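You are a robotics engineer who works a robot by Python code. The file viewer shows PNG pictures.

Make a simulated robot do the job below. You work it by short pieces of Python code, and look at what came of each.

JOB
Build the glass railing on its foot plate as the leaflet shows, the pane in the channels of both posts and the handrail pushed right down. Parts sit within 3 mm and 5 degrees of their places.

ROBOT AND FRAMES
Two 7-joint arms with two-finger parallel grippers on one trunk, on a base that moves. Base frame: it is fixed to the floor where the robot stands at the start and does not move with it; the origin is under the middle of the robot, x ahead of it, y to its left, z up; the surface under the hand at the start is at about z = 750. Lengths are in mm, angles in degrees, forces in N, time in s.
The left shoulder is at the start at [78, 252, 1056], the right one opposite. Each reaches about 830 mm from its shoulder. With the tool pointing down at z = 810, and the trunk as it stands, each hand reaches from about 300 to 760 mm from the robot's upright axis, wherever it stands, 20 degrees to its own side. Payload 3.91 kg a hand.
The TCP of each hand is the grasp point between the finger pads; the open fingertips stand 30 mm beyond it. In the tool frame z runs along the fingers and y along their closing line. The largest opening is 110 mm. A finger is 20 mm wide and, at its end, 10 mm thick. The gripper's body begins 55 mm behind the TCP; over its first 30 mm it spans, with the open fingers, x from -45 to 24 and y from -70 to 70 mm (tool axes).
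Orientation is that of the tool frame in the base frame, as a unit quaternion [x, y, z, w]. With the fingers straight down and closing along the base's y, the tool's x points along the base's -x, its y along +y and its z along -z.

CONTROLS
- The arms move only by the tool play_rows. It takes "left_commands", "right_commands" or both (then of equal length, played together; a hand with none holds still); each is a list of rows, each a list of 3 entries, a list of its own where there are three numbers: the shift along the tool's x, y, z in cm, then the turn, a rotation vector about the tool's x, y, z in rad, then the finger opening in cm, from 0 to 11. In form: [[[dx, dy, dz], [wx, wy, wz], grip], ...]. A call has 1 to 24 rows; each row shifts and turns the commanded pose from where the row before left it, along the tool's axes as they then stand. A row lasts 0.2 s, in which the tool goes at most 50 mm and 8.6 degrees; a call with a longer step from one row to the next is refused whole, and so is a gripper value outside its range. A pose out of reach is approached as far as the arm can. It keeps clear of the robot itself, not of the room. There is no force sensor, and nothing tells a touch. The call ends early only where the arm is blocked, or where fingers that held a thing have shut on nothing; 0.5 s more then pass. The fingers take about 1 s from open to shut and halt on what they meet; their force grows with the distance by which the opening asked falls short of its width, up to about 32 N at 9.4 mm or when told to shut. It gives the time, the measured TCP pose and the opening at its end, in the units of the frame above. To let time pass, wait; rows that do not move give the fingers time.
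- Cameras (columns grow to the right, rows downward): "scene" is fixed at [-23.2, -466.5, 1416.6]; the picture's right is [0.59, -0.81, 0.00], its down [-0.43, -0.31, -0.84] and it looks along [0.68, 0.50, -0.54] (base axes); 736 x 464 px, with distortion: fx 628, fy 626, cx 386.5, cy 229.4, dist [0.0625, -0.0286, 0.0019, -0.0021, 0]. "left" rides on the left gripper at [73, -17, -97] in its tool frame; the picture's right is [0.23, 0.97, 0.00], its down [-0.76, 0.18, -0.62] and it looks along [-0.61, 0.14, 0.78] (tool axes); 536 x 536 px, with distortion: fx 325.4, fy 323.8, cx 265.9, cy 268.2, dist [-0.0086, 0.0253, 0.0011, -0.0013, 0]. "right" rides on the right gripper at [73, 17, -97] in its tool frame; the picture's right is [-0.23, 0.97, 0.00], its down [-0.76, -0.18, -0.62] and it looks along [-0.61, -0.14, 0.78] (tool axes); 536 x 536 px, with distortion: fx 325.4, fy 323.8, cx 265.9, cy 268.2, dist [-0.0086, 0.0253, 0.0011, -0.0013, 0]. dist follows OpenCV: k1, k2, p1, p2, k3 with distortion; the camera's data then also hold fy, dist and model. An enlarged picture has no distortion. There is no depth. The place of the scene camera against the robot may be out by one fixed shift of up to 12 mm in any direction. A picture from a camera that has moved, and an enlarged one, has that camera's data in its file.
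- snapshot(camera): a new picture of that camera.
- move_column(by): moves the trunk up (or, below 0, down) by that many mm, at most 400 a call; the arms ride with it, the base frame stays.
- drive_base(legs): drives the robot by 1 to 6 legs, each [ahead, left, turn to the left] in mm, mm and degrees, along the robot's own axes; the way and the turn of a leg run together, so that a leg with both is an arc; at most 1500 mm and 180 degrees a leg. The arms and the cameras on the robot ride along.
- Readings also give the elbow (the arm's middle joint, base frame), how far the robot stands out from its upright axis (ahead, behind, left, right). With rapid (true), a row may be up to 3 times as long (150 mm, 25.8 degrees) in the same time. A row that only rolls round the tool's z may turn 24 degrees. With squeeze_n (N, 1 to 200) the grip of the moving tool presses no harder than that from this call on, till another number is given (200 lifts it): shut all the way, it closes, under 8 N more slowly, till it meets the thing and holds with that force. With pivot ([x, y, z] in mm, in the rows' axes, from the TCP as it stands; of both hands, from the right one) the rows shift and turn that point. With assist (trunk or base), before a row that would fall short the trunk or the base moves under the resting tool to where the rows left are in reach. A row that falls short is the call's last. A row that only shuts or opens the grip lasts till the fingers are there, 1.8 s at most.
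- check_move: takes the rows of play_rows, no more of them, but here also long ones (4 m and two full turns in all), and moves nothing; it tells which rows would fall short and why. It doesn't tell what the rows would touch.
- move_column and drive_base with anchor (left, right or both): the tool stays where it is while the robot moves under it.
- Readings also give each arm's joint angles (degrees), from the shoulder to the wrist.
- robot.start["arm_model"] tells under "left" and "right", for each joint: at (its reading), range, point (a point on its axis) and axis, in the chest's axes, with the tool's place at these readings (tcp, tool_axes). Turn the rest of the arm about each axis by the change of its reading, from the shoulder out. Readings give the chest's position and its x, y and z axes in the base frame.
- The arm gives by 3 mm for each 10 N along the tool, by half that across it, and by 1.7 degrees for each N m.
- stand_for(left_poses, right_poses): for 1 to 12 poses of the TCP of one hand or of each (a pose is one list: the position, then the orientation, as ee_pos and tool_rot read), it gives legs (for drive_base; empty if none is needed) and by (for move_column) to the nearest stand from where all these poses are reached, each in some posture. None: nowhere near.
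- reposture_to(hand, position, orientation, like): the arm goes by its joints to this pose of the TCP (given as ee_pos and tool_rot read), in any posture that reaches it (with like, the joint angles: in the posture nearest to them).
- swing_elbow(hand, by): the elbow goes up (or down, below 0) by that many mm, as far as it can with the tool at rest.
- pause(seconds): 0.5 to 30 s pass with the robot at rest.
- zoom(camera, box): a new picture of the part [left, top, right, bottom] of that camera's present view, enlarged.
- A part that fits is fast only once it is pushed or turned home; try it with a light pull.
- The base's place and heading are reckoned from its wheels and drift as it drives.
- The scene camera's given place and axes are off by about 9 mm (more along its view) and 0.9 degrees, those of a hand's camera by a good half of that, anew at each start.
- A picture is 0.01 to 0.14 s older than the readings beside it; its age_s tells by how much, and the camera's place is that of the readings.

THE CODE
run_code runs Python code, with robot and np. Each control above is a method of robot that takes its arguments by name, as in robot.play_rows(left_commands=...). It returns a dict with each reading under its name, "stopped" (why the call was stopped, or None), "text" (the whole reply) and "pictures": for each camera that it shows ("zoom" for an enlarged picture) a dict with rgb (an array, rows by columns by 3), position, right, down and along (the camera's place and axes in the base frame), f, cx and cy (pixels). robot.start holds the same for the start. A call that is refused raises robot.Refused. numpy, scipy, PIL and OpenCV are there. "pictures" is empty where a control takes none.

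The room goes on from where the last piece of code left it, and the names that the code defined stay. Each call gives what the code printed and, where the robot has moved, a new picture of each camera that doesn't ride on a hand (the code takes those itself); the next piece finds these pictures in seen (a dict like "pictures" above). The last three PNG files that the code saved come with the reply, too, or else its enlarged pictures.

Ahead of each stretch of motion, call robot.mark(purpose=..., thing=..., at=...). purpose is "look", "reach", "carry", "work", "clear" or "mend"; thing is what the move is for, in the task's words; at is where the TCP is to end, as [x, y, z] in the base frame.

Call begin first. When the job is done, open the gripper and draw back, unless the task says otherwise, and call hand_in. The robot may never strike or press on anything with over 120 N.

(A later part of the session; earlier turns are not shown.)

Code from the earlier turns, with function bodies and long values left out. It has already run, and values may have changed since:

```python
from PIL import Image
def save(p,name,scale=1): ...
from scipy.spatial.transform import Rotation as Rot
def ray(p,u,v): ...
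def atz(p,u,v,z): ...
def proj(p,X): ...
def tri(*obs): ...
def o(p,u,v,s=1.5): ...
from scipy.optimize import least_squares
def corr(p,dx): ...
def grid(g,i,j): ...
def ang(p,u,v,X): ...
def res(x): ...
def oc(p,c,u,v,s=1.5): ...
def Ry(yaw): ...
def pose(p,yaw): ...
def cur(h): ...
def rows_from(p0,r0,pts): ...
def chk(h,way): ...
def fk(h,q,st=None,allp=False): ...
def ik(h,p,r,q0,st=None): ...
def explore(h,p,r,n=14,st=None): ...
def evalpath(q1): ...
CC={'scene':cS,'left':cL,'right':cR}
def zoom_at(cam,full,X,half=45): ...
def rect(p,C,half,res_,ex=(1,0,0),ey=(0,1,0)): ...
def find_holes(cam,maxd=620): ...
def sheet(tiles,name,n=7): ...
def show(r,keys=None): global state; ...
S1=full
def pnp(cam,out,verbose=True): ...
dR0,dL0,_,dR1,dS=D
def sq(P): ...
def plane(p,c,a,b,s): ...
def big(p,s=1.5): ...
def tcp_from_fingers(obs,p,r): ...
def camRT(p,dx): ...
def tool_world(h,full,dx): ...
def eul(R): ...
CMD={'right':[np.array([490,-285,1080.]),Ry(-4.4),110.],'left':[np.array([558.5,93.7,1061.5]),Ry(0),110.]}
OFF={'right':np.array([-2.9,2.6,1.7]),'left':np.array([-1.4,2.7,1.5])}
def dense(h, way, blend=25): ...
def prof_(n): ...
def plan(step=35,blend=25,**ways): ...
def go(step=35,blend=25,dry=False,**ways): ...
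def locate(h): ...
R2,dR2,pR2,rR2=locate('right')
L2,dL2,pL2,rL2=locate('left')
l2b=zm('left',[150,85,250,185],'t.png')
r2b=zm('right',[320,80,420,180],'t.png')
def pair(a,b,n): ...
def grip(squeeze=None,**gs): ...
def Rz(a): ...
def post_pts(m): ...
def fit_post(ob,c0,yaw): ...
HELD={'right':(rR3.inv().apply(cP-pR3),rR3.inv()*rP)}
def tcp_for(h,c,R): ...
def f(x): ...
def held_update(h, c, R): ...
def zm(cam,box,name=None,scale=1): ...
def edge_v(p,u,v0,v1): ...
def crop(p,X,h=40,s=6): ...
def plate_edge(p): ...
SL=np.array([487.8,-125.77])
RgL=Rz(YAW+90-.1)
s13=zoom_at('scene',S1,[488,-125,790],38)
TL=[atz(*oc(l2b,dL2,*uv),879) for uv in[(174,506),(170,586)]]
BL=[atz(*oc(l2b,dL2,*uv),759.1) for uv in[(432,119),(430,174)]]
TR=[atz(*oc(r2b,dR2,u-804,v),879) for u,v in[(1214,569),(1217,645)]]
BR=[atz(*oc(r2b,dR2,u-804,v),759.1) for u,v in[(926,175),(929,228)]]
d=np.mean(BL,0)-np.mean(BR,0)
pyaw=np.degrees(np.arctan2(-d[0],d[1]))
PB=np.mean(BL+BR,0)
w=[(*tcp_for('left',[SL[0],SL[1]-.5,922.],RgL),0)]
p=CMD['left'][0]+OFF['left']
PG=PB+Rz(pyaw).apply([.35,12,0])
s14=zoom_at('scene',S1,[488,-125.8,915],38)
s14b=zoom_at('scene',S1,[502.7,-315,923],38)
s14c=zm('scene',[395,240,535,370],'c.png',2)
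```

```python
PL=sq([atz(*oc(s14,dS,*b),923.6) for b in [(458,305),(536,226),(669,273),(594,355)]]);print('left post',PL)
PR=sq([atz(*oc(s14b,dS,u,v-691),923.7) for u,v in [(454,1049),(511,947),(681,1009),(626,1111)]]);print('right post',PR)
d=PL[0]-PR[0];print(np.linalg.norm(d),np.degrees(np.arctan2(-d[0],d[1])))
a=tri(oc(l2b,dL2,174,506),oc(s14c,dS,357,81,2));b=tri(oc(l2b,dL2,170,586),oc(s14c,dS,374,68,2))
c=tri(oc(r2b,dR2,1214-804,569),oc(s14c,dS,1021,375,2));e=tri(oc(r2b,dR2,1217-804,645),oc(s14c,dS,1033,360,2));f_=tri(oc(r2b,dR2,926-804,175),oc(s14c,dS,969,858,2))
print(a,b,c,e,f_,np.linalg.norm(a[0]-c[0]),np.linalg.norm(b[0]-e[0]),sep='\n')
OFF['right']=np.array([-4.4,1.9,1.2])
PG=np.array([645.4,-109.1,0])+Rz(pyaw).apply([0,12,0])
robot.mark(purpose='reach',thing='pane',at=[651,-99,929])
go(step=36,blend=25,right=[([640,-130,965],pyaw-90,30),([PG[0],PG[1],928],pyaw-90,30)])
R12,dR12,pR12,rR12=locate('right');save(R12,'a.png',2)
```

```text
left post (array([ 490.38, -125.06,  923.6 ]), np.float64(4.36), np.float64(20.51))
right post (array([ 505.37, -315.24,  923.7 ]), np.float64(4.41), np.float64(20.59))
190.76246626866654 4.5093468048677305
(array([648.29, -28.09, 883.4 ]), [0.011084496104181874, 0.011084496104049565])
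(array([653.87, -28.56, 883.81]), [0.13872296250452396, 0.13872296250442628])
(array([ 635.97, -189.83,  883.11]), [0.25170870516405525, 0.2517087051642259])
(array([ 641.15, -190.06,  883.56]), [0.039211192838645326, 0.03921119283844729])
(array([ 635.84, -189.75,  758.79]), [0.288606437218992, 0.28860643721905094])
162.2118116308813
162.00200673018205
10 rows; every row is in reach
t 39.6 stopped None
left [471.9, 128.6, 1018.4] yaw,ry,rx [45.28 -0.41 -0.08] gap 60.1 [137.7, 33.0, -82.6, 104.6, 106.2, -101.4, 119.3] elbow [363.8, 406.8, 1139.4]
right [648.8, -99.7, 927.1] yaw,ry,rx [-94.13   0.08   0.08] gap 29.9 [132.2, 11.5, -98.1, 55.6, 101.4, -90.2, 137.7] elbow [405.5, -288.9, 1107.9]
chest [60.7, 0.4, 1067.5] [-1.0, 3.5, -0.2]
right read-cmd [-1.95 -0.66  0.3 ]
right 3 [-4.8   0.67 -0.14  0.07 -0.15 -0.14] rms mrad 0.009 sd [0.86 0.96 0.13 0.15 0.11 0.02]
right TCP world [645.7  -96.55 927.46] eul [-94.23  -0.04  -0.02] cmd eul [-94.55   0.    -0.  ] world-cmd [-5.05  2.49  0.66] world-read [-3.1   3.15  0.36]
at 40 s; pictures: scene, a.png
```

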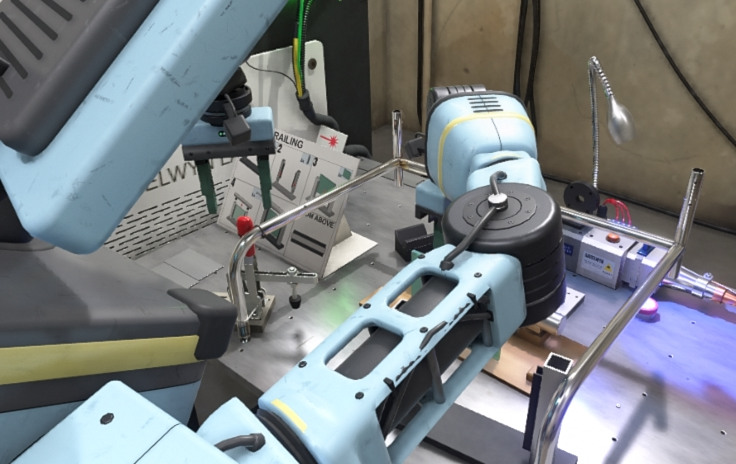

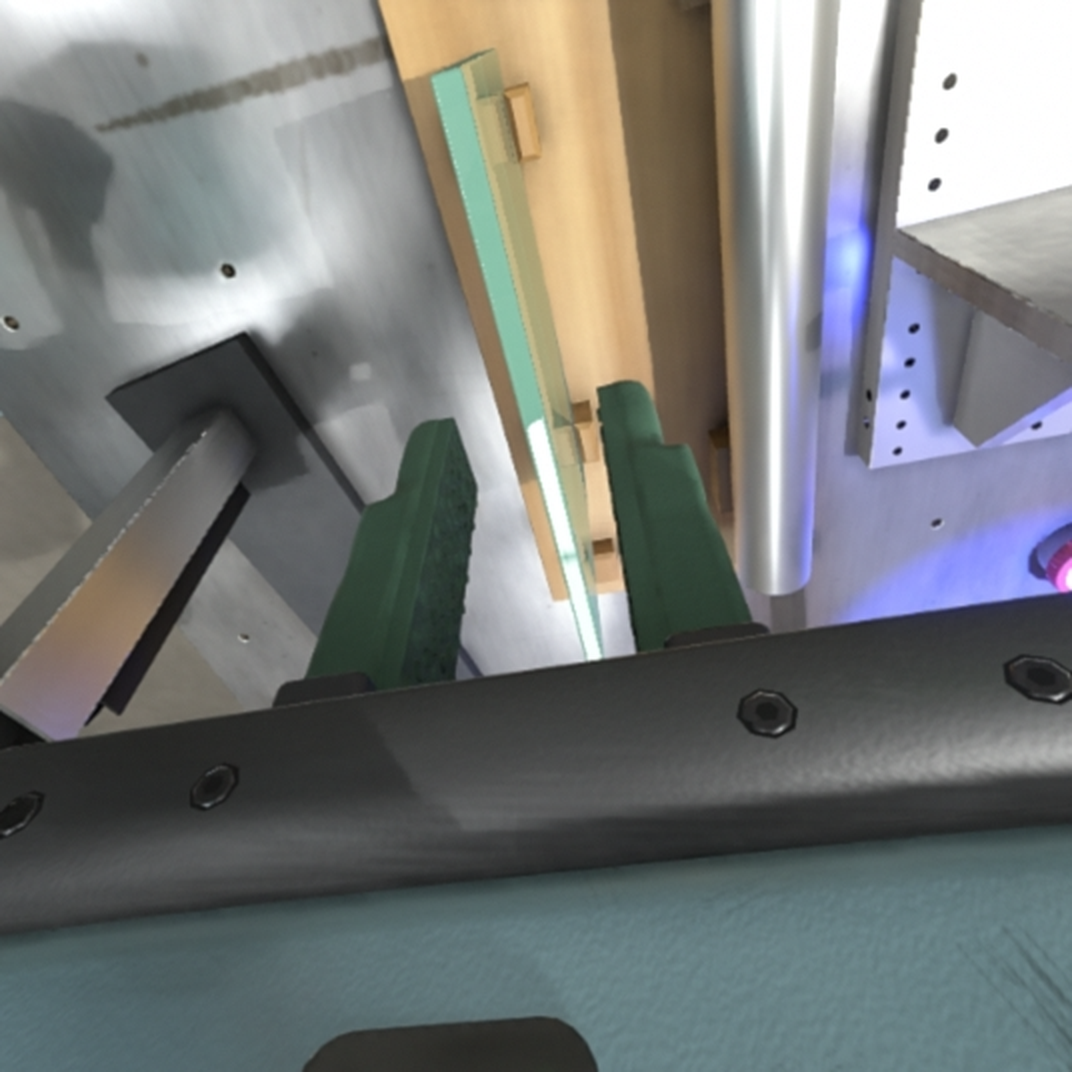

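```python
r12a=zm('right',[330,0,450,120]);r12b=zm('right',[330,200,440,310])
OFF['right']=pR12-CMD['right'][0]
robot.mark(purpose='reach',thing='pane',at=[651,-99,877])
go(step=22,right=[([645.75,-97.0,878],-94.7,20)])
grip(right=0)
R13,dR13,pR13,rR13=locate('right');save(R13,'a.png',2)
r13a=zm('right',[190,0,280,90]);r13b=zm('right',[240,190,340,290]);pair(r13a,r13b,'b.png');pair(r12a,r12b,'c.png')
```

```text
4 rows; every row is in reach
t 41.1 stopped None
left [471.9, 128.7, 1018.4] yaw,ry,rx [45.28 -0.3  -0.12] gap 60.1 [137.7, 33.0, -82.6, 104.6, 106.2, -101.4, 119.3] elbow [363.8, 406.8, 1139.4]
right [650.6, -100.6, 877.1] yaw,ry,rx [-94.62   0.07   0.25] gap 18.9 [127.6, 12.1, -98.7, 56.7, 98.4, -86.3, 138.5] elbow [406.7, -294.0, 1081.8]
chest [60.7, 0.4, 1067.5] [-1.0, 3.5, -0.2]
right read-cmd [-0.2  -1.11 -0.24]
t 41.7 stopped None
left [471.8, 128.7, 1018.4] yaw,ry,rx [45.28 -0.41 -0.08] gap 60.1 [137.7, 33.0, -82.6, 104.6, 106.2, -101.4, 119.3] elbow [363.8, 406.8, 1139.4]
right [649.7, -99.8, 877.3] yaw,ry,rx [-94.46   0.24   0.09] gap 5.8 [127.6, 12.0, -98.6, 56.5, 98.5, -86.4, 138.3] elbow [408.7, -291.3, 1083.6]
chest [60.5, 0.4, 1067.5] [-1.0, 3.5, -0.2]
right 3 [-3.58 -0.31 -0.43  0.14 -0.12 -0.12] rms mrad 0.011 sd [0.69 0.68 0.16 0.12 0.1  0.01]
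right TCP world [646.33 -98.02 878.38] eul [-94.43   0.12   0.04] cmd eul [-94.7   0.   -0. ] world-cmd [-4.47  1.47  1.05] world-read [-3.37  1.78  1.08]
at 42 s; pictures: scene, a.png, b.png, c.png
```

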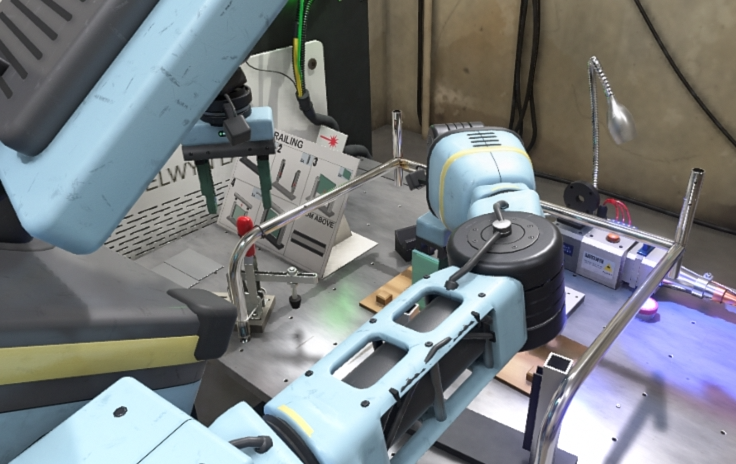

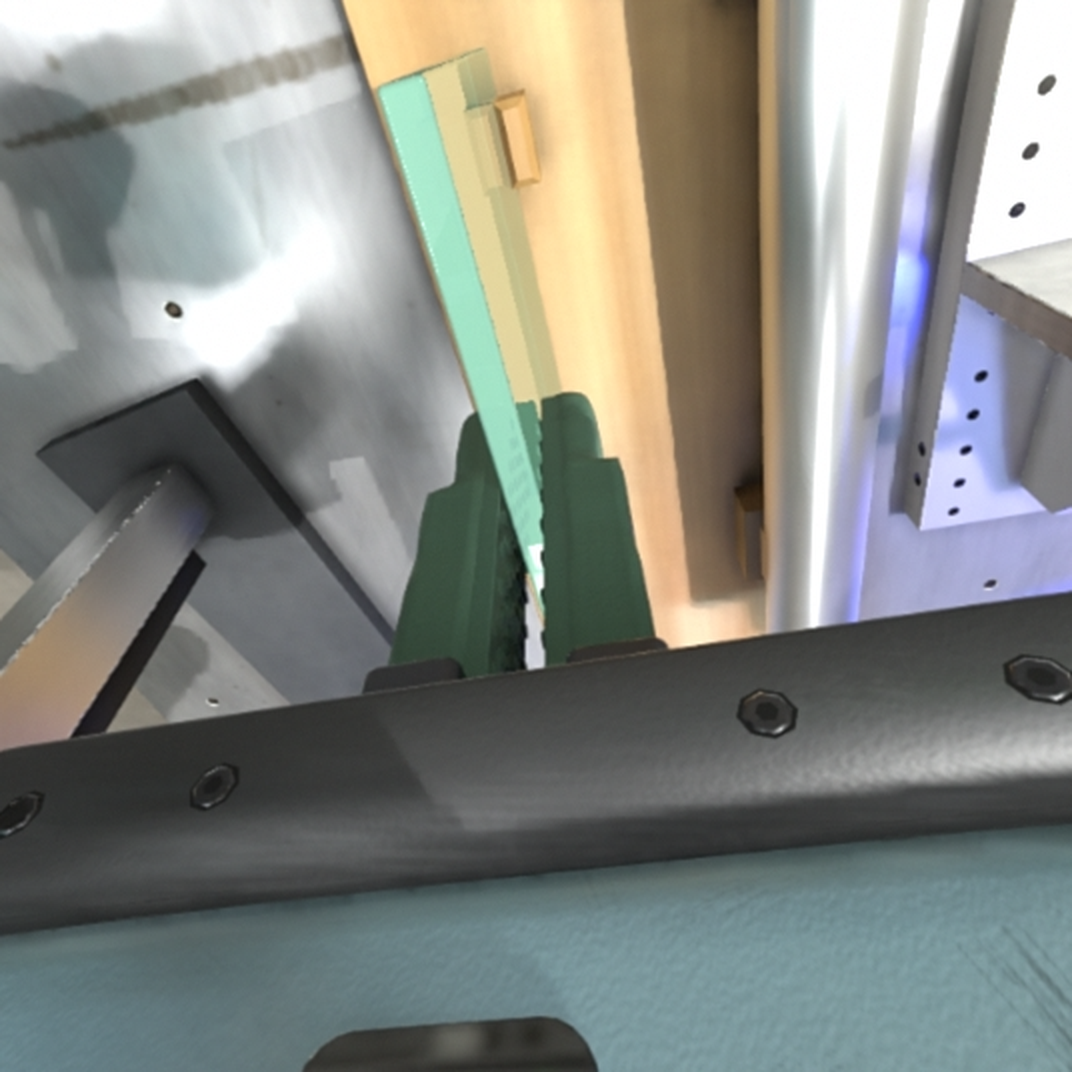

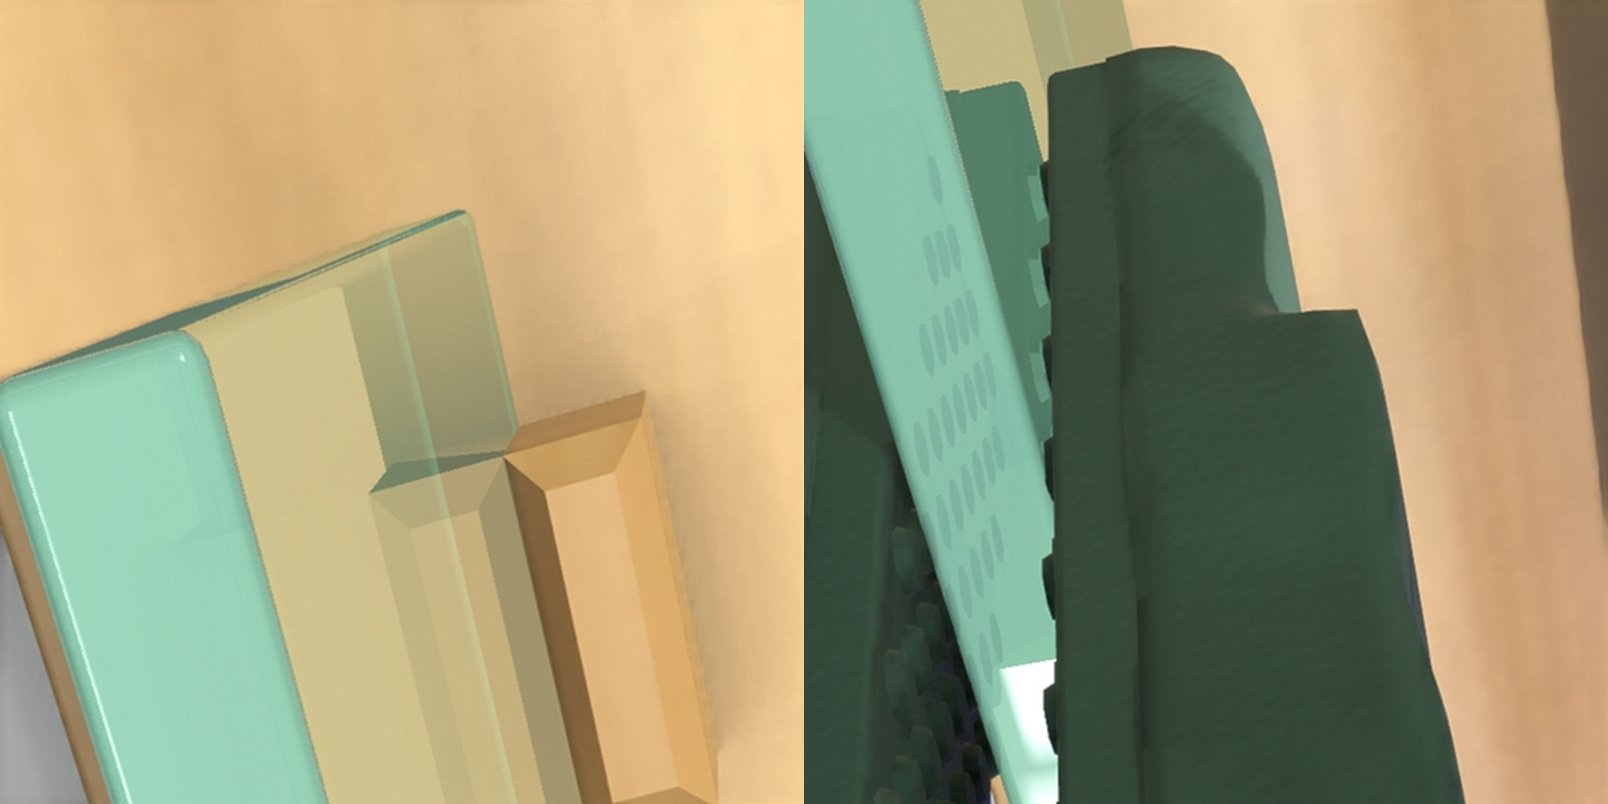

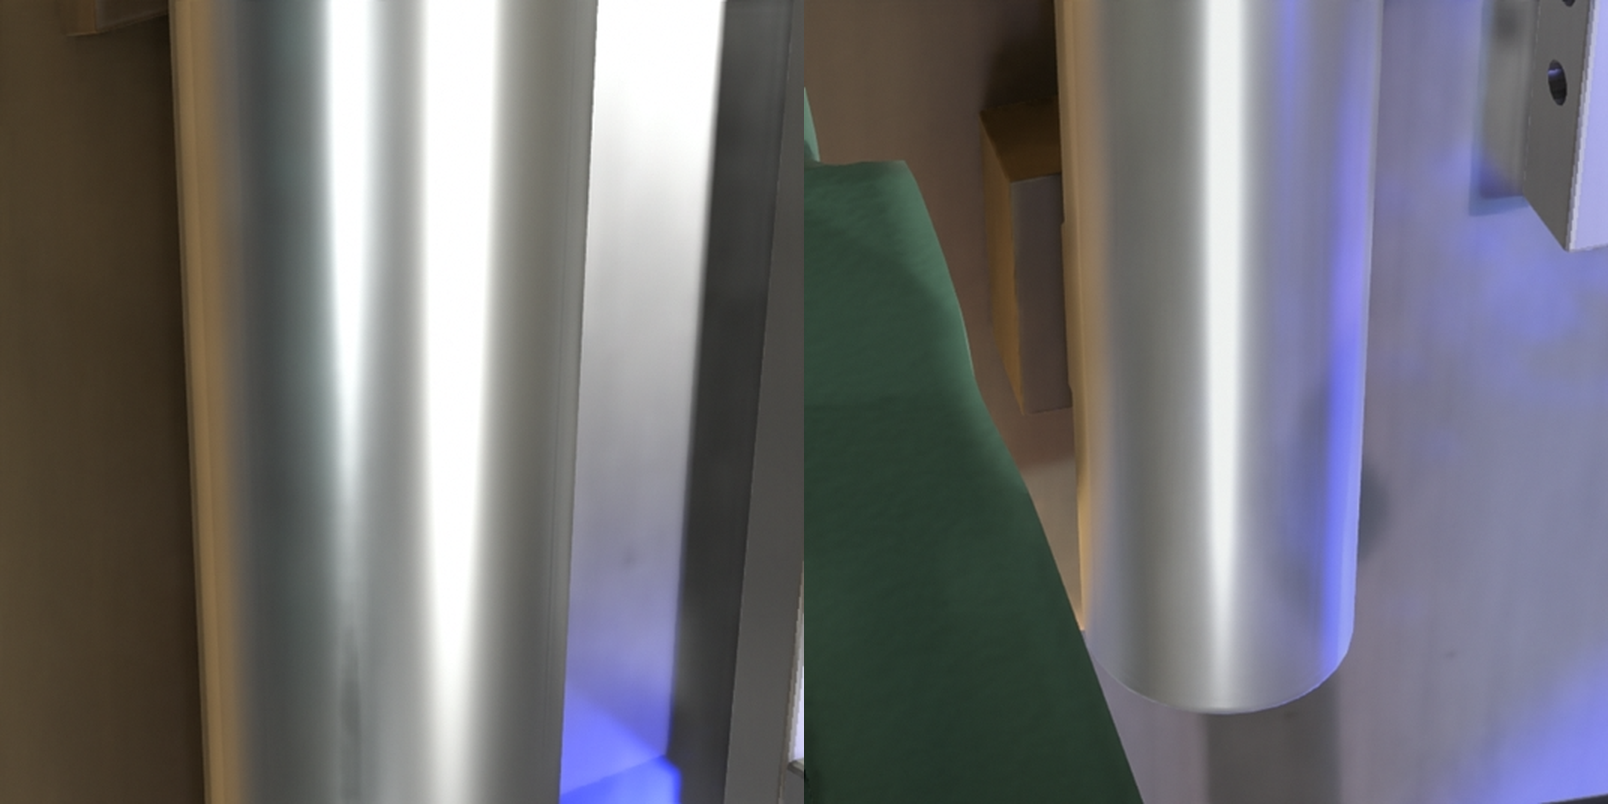

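```python
PW=81.05;PH=124.6
def pane_pts(): return dict(t1=[3,PW,0],t0=[-3,PW,0],b1=[3,PW,-PH],b0=[-3,PW,-PH],fb0=[-3,-PW,-PH],fb1=[3,-PW,-PH],ft0=[-3,-PW,0],ft1=[3,-PW,0])
FP=dict(t1=(200,327),t0=(-5,378),b1=(468,209),b0=(381,233))
for k,uv in FP.items(): print(k,atz(*oc(r13a,dR13,*uv),883.6+pane_pts()[k][2])-Rz(-4.5).apply(pane_pts()[k]))
OFF['right']=pR13-CMD['right'][0]
held_update('right',np.array([645.3,-109.15,883.6]),Rot.from_euler('y',.15,degrees=True)*Rz(-4.45));print(HELD['right'][0])
MID=(PL[0]+PR[0])/2;RgP=Rz(4.5)
p0=pR13
w=[([p0[0],p0[1],925],CMD['right'][1],0),(*tcp_for('right',[555,-215,1066],RgP),0),(*tcp_for('right',[MID[0]+8,MID[1],1066],RgP),0),(*tcp_for('right',[MID[0],MID[1],930+PH],RgP),0)]
robot.mark(purpose='carry',thing='pane',at=list(map(float,w[-1][0]-OFF['right'])))
pts=go(step=30,blend=18,right=w)
```

```text
t1 [ 645.85 -109.12  883.6 ]
t0 [ 646.28 -108.97  883.6 ]
b1 [ 644.97 -109.22  883.6 ]
b0 [ 645.58 -109.2   883.6 ]
[-11.18  -0.11  -5.22]
12 rows; every row is in reach
t 44.6 stopped None
left [472.1, 128.7, 1018.3] yaw,ry,rx [45.28 -0.3  -0.12] gap 60.1 [137.8, 33.0, -82.5, 104.5, 106.3, -101.5, 119.3] elbow [363.1, 407.1, 1136.1]
right [500.2, -210.7, 1048.2] yaw,ry,rx [-85.87   0.01   0.16] gap 5.8 [147.5, 42.0, -92.2, 98.9, 110.8, -101.2, 144.5] elbow [321.0, -450.7, 1166.9]
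chest [60.4, 0.2, 1067.4] [-1.0, 3.5, -0.2]
right read-cmd [-1.45 -0.24 -0.14]
at 45 s; pictures: scene
```

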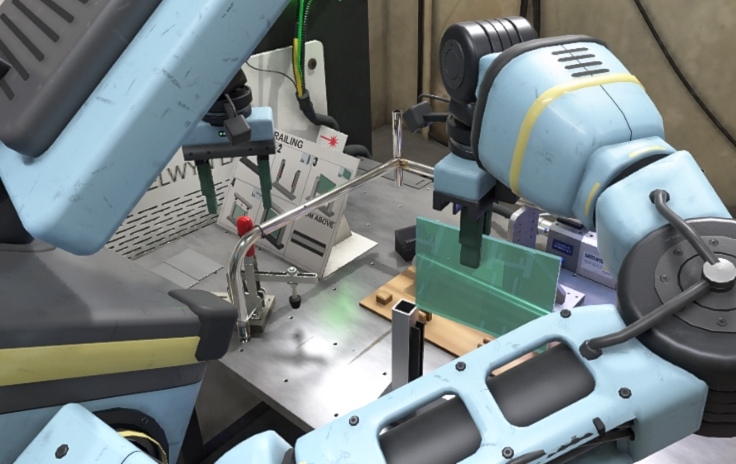

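```python
CC['right']=np.array([-4.2,.7,-.8,.17,-.16,-.12])
R14,dR14,pR14,rR14=locate('right')
r14a=zm('right',[190,0,280,90]);pair(r14a,R14,'a.png')
s15=zm('scene',[385,205,575,325],'b.png',2)
s15b=zoom_at('scene',S1,[488,-125.8,915],38);save(s15b,'c.png',1.5)
```

```text
right 9 [-4.21 -0.7  -1.01  0.15 -0.11  0.  ] rms mrad 0.07 sd [0.21 0.33 0.11 0.04 0.02 0.01]
right TCP world [ 497.43 -208.93 1049.6 ] eul [-85.87   0.03   0.09] cmd eul [-85.75  -0.15   0.02] world-cmd [-4.21  1.53  1.27] world-read [-2.77  1.77  1.4 ]
at 45 s; pictures: a.png, b.png, c.png
```

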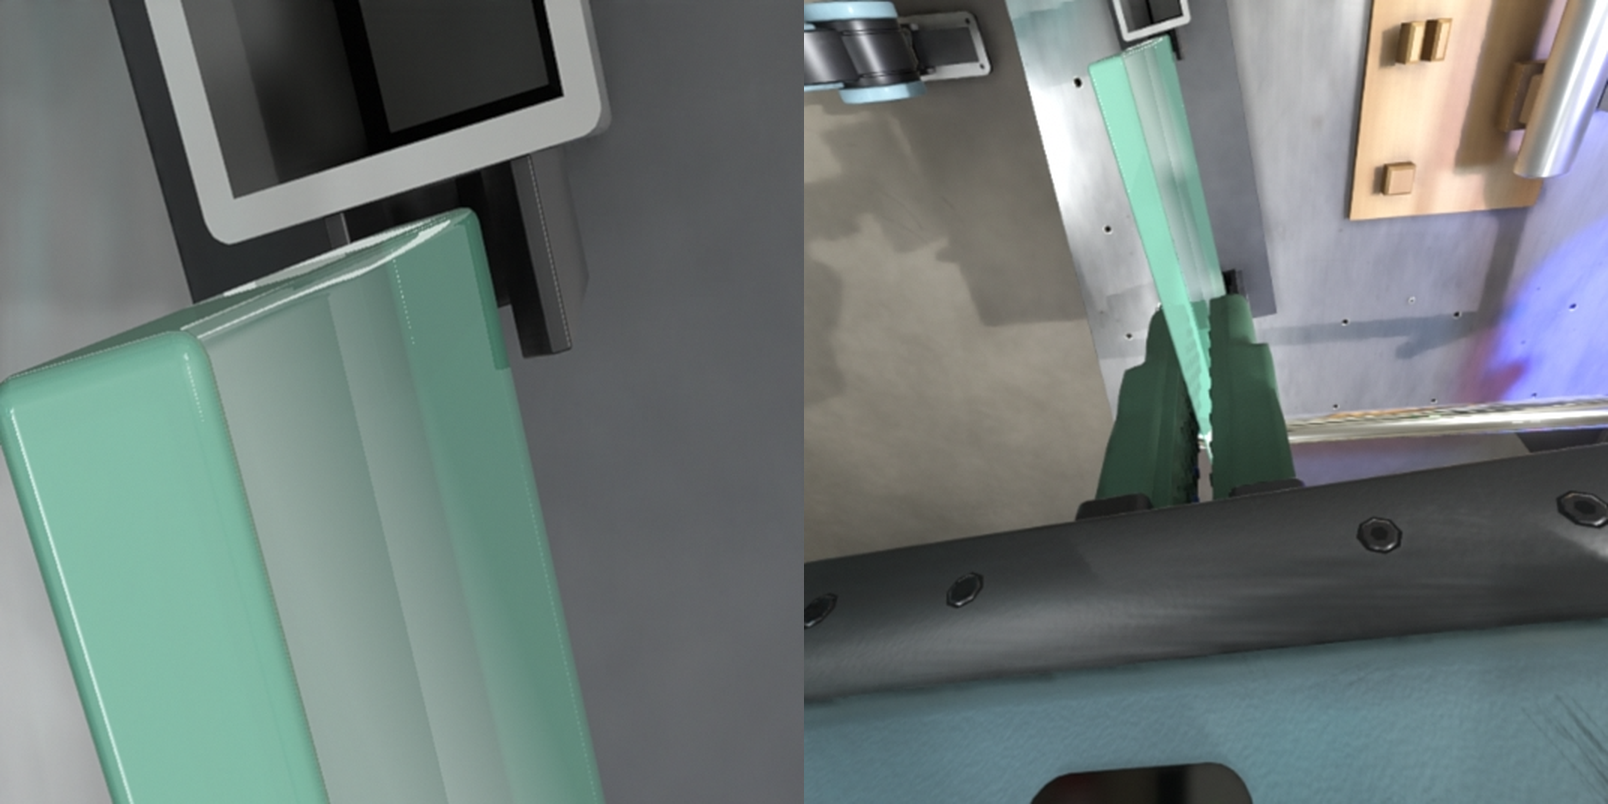

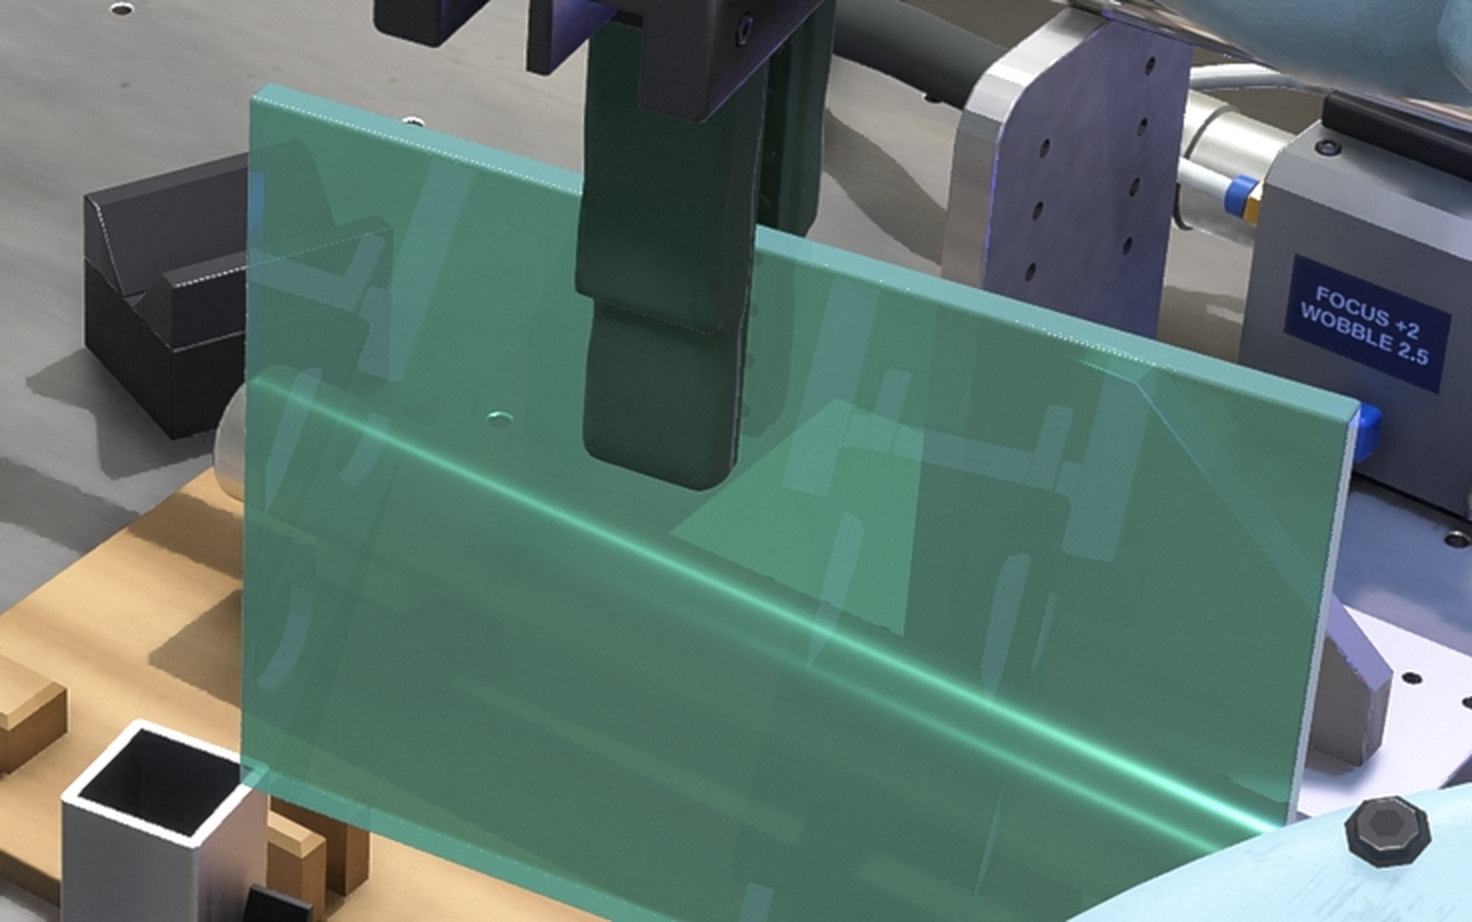

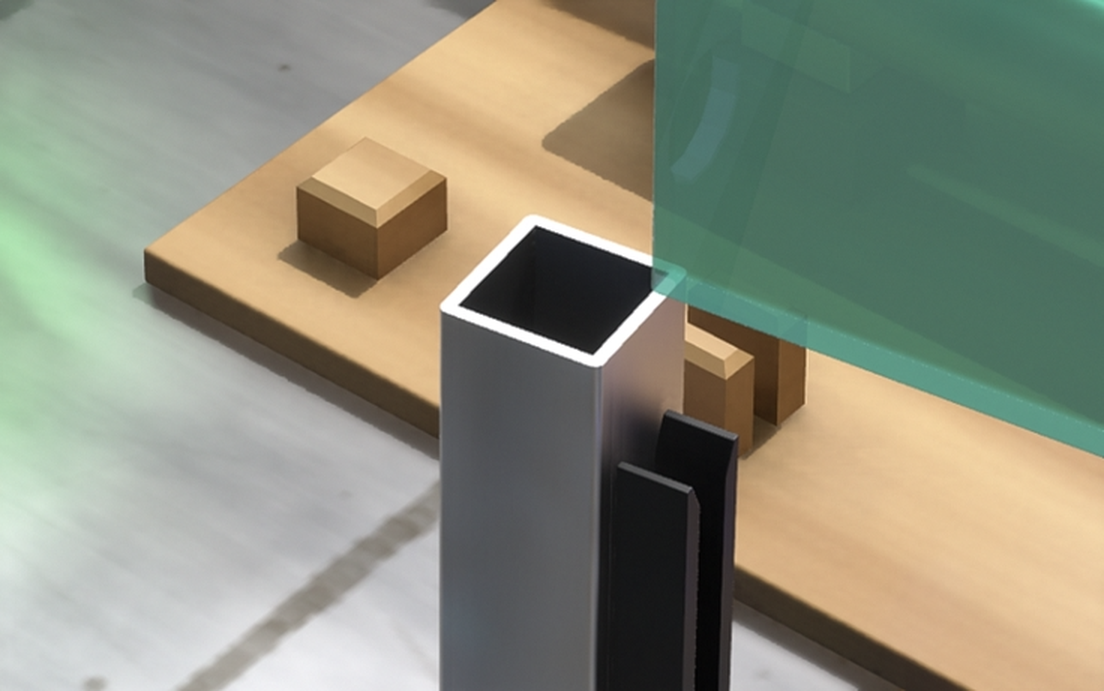

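```python
def fit_rigid(model,ob,c0,R0,sig=.6):
    def f(x):
        R=Rot.from_rotvec(np.radians(x[3:]))*R0;r=[]
        for k,a in ob: r+=list(ang(*a,x[:3]+R.apply(model[k]))/(sig if a[0]['f']<2100 or a[0]['position'][2]<1400 else sig/2))
        return np.r_[r,x[3:]/2.]
    s=least_squares(f,np.r_[c0,0,0,0]);R=Rot.from_rotvec(np.radians(s.x[3:]))*R0
    print('pos',s.x[:3],'tilt',s.x[3:],'res',s.fun.round(1));return s.x[:3],R
ob=[(k,oc(r14a,dR14,*uv)) for k,uv in dict(t1=(200,327),t0=(-5,378),b1=(472,205)).items()]+[(k,oc(s15,dS,*uv,2)) for k,uv in dict(t0=(249,99),t1=(268,82),ft0=(1346,424),ft1=(1361,402),b0=(240,782)).items()]+[('b0',oc(s15b,dS,652,291))]
cP,rP=fit_rigid(pane_pts(),ob,[498,-220,1055],RgP)
for s_,P in((1,PL[0]),(-1,PR[0])):
    e=cP+rP.apply([0,s_*PW,-PH]);print(e,'vs post top',Rz(4.5).inv().apply(e-P))
print('left post from hand cam',[tri(oc(r14a,dR14,*a),oc(s15b,dS,*b)) for a,b in(((234,199),(594,355)),((564,95),(669,273)))])
```

```text
pos [ 498.31 -219.92 1054.61] tilt [-0.04  0.18 -0.75] res [ 3.5 -3.1 -3.8  3.2  1.4  0.3  0.  -0.4  1.2 -0.9 -0.3  0.2 -0.   0.1
 -1.1  1.9 -1.2  0.9 -0.   0.1 -0.4]
[ 492.63 -139.12  929.98] vs post top [  1.14 -14.19   6.38]
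[ 503.24 -300.87  930.04] vs post top [-1.01 14.49  6.34]
left post from hand cam [(array([ 480.76, -136.39,  923.95]), [0.028924620975358282, 0.02892462097535]), (array([ 501.59, -134.58,  923.42]), [0.04895317809096178, 0.04895317809096061])]
at 45 s; pictures: none, as the robot has not moved
```

```python
r14b=zm('right',[240,190,340,290]);r14c=zm('right',[215,105,305,195]);pair(r14c,r14b,'a.png')
print('top +x edge',[atz(*a,1054.4) for a in (oc(r14a,dR14,218,395),oc(r14a,dR14,325,790),oc(r14b,dR14,917-804,0),oc(r14b,dR14,1050-804,525))])
print('top -x edge',[atz(*a,1054.2) for a in (oc(r14a,dR14,0,435),oc(r14a,dR14,111,790),oc(r14b,dR14,0,150),oc(r14b,dR14,995-804,775))])
print('bottom +x edge',[atz(*a,930.5) for a in (oc(r14a,dR14,483,250),oc(r14a,dR14,602,790),oc(r14b,dR14,1124-804,0))])
```

```text
top +x edge [array([ 495.89, -140.43, 1054.4 ]), array([ 496.55, -149.88, 1054.4 ]), array([ 498.44, -178.01, 1054.4 ]), array([ 499.8 , -203.27, 1054.4 ])]
top -x edge [array([ 489.9 , -140.39, 1054.2 ]), array([ 490.51, -148.96, 1054.2 ]), array([ 492.83, -183.68, 1054.2 ]), array([ 495.01, -217.57, 1054.2 ])]
bottom +x edge [array([ 495.74, -141.09,  930.5 ]), array([ 497.85, -170.49,  930.5 ]), array([ 502.42, -236.19,  930.5 ])]
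at 45 s; pictures: a.png
```

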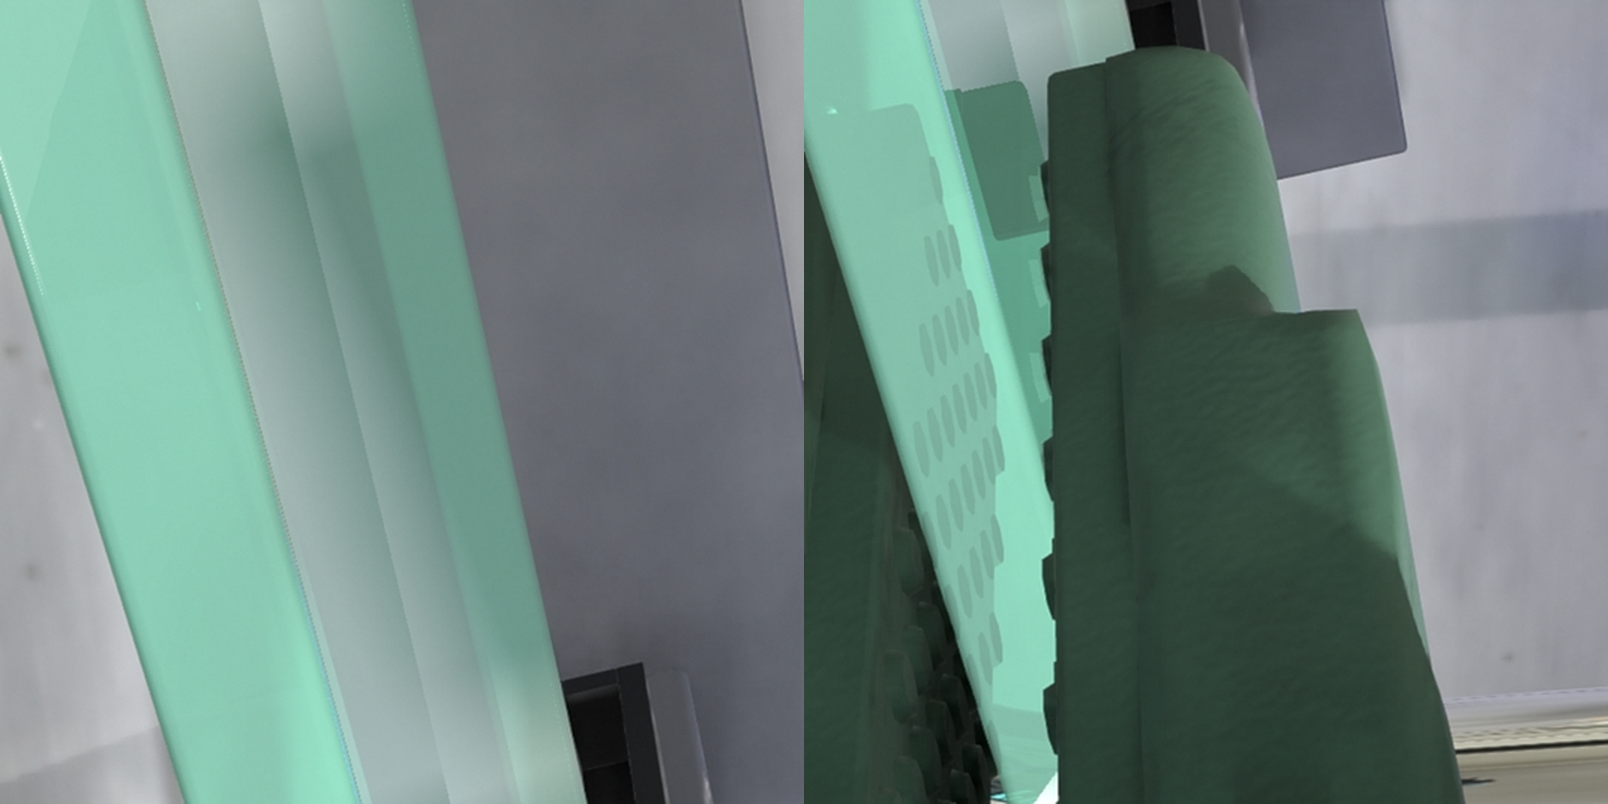

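```python
OFF['right']=pR14-CMD['right'][0]
held_update('right',np.array([498.35,-219.95,1054.6]),Rot.from_rotvec(np.radians([-.03,.08,0]))*Rz(3.9))
RF=Rz(4.5)*Rot.from_euler('y',1.05,degrees=True)
def F(x,y,z): return MID+RF.apply([x,y,z])
w=[(*tcp_for('right',F(0,0,h),RF),0) for h in (127,88)]
robot.mark(purpose='carry',thing='pane',at=list(map(float,w[-1][0]-OFF['right'])))
go(step=8,blend=2,right=w)
R15,dR15,pR15,rR15=locate('right')
r15a=zm('right',[190,0,280,90]);r15c=zm('right',[235,120,325,210]);pair(r15a,r15c,'a.png')
s16=zm('scene',[370,230,610,382],'b.png',2)
```

```text
8 rows; every row is in reach
t 46.5 stopped None
left [472.0, 128.7, 1018.4] yaw,ry,rx [45.28 -0.3  -0.12] gap 60.1 [137.9, 32.9, -82.5, 104.5, 106.4, -101.6, 119.3] elbow [363.1, 407.1, 1136.1]
right [503.0, -210.8, 1005.0] yaw,ry,rx [-85.05   0.72  -0.27] gap 5.8 [144.5, 42.8, -94.9, 101.6, 108.2, -97.2, 144.2] elbow [320.3, -454.7, 1152.5]
chest [60.4, 0.1, 1066.9] [-1.0, 3.5, -0.2]
right read-cmd [ 0.42 -0.25 -0.38]
right 8 [-4.36  0.44 -1.82  0.2  -0.08 -0.12] rms mrad 0.071 sd [0.19 0.32 0.1  0.05 0.02 0.01]
right TCP world [ 499.04 -208.47 1006.85] eul [-85.07   0.79  -0.31] cmd eul [-85.15   0.82  -0.03] world-cmd [-3.54  2.08  1.46] world-read [-3.96  2.33  1.85]
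at 47 s; pictures: scene, a.png, b.png
```

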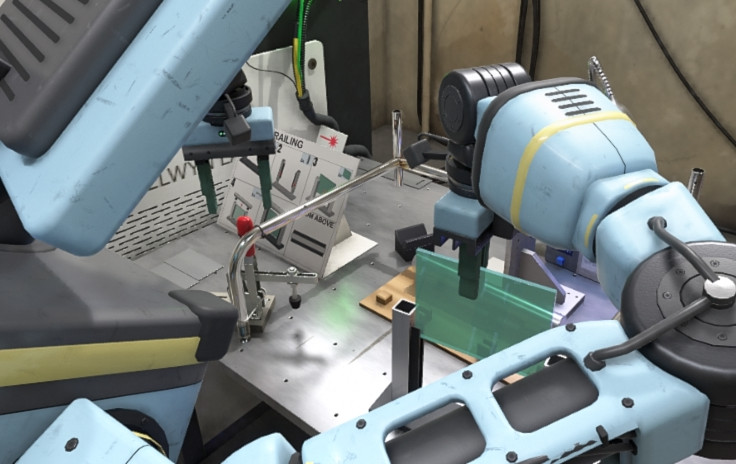

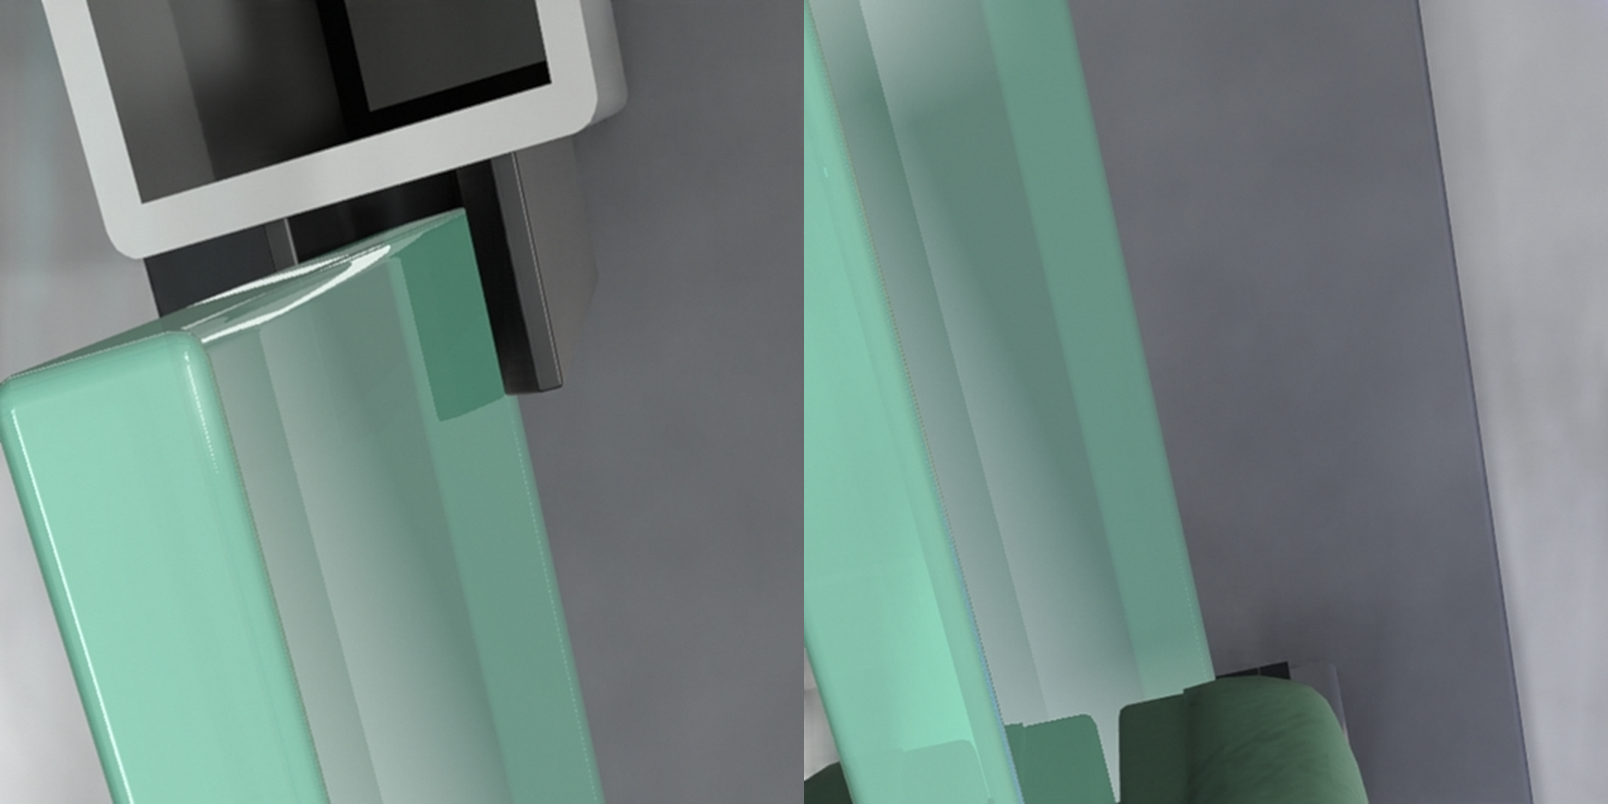

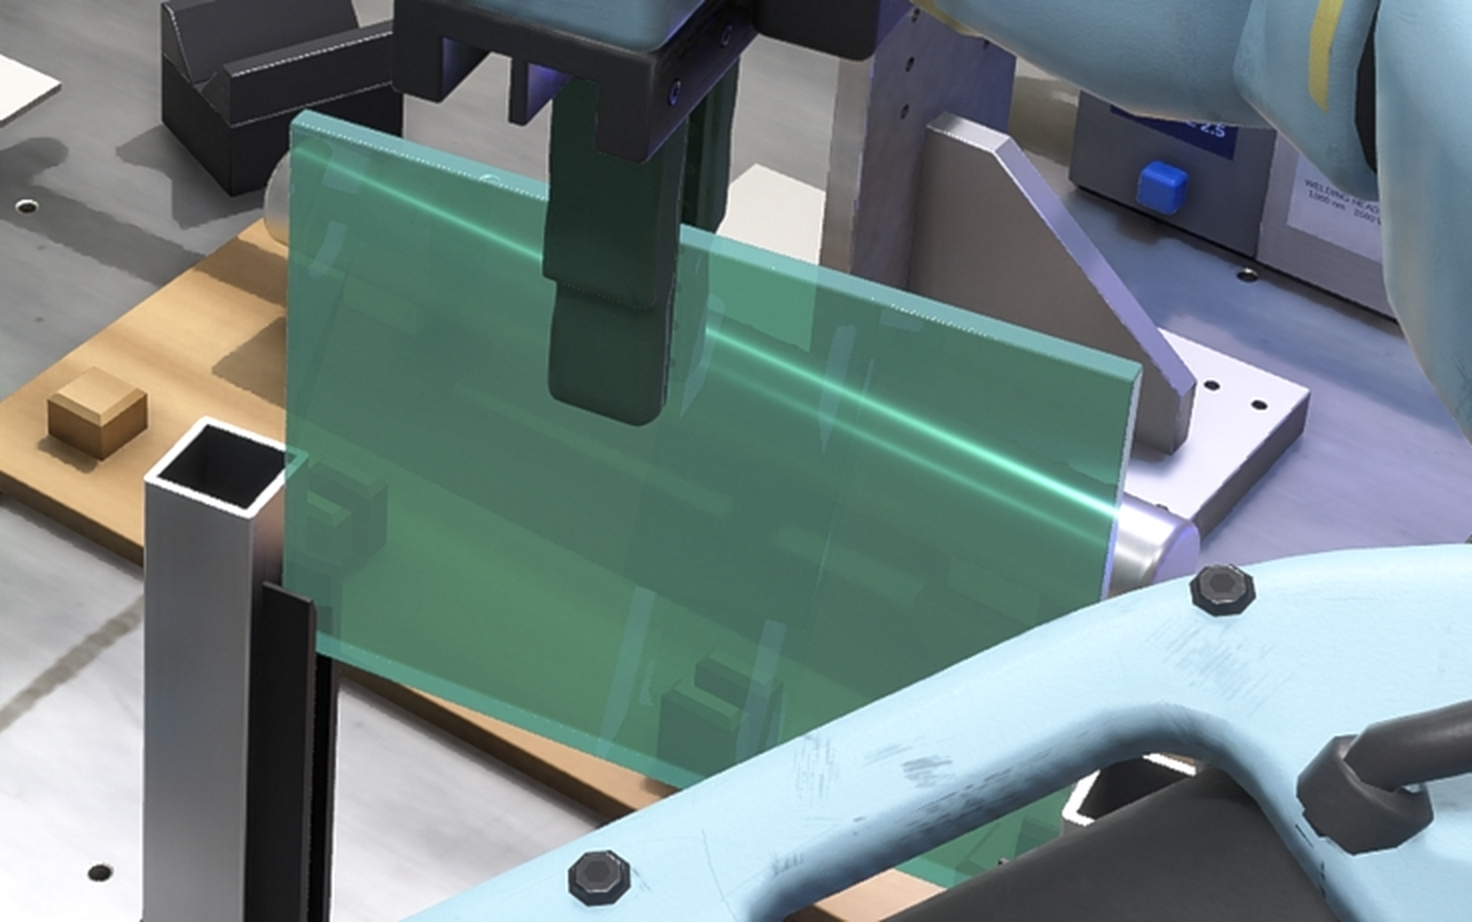

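```python
OFF['right']=np.array([-3.9,1.8,1.4])
w=[(*tcp_for('right',F(0,0,-14.5),RF),0)]
robot.mark(purpose='carry',thing='pane',at=list(map(float,w[-1][0]-OFF['right'])))
go(step=13,blend=2,right=w)
R16,dR16,pR16,rR16=locate('right')
r16a=zm('right',[190,0,280,90]);pair(r16a,R16,'a.png')
s17=zm('scene',[350,270,610,460],'b.png',2)
```

```text
10 rows; every row is in reach
t 49.3 stopped None
left [471.7, 128.8, 1018.6] yaw,ry,rx [45.28 -0.41 -0.08] gap 60.1 [137.7, 33.0, -82.6, 104.6, 106.2, -101.4, 119.3] elbow [362.8, 409.5, 1136.2]
right [498.5, -211.5, 906.7] yaw,ry,rx [-85.06   0.41   0.06] gap 5.8 [135.3, 45.1, -99.6, 107.5, 98.9, -87.1, 146.4] elbow [330.9, -466.7, 1107.0]
chest [60.6, 0.2, 1067.8] [-1.0, 3.5, -0.2]
right read-cmd [-1.89 -0.53  3.93]
right 4 [-4.32  1.67 -1.71  0.42 -0.2  -0.  ] rms mrad 0.095 sd [0.2  0.88 0.1  0.17 0.03 0.03]
right TCP world [ 496.16 -209.75  908.6 ] eul [-85.12   0.44   0.19] cmd eul [-85.15   0.82  -0.03] world-cmd [-4.23  1.22  5.84] world-read [-2.34  1.75  1.9 ]
at 50 s; pictures: scene, a.png, b.png
```

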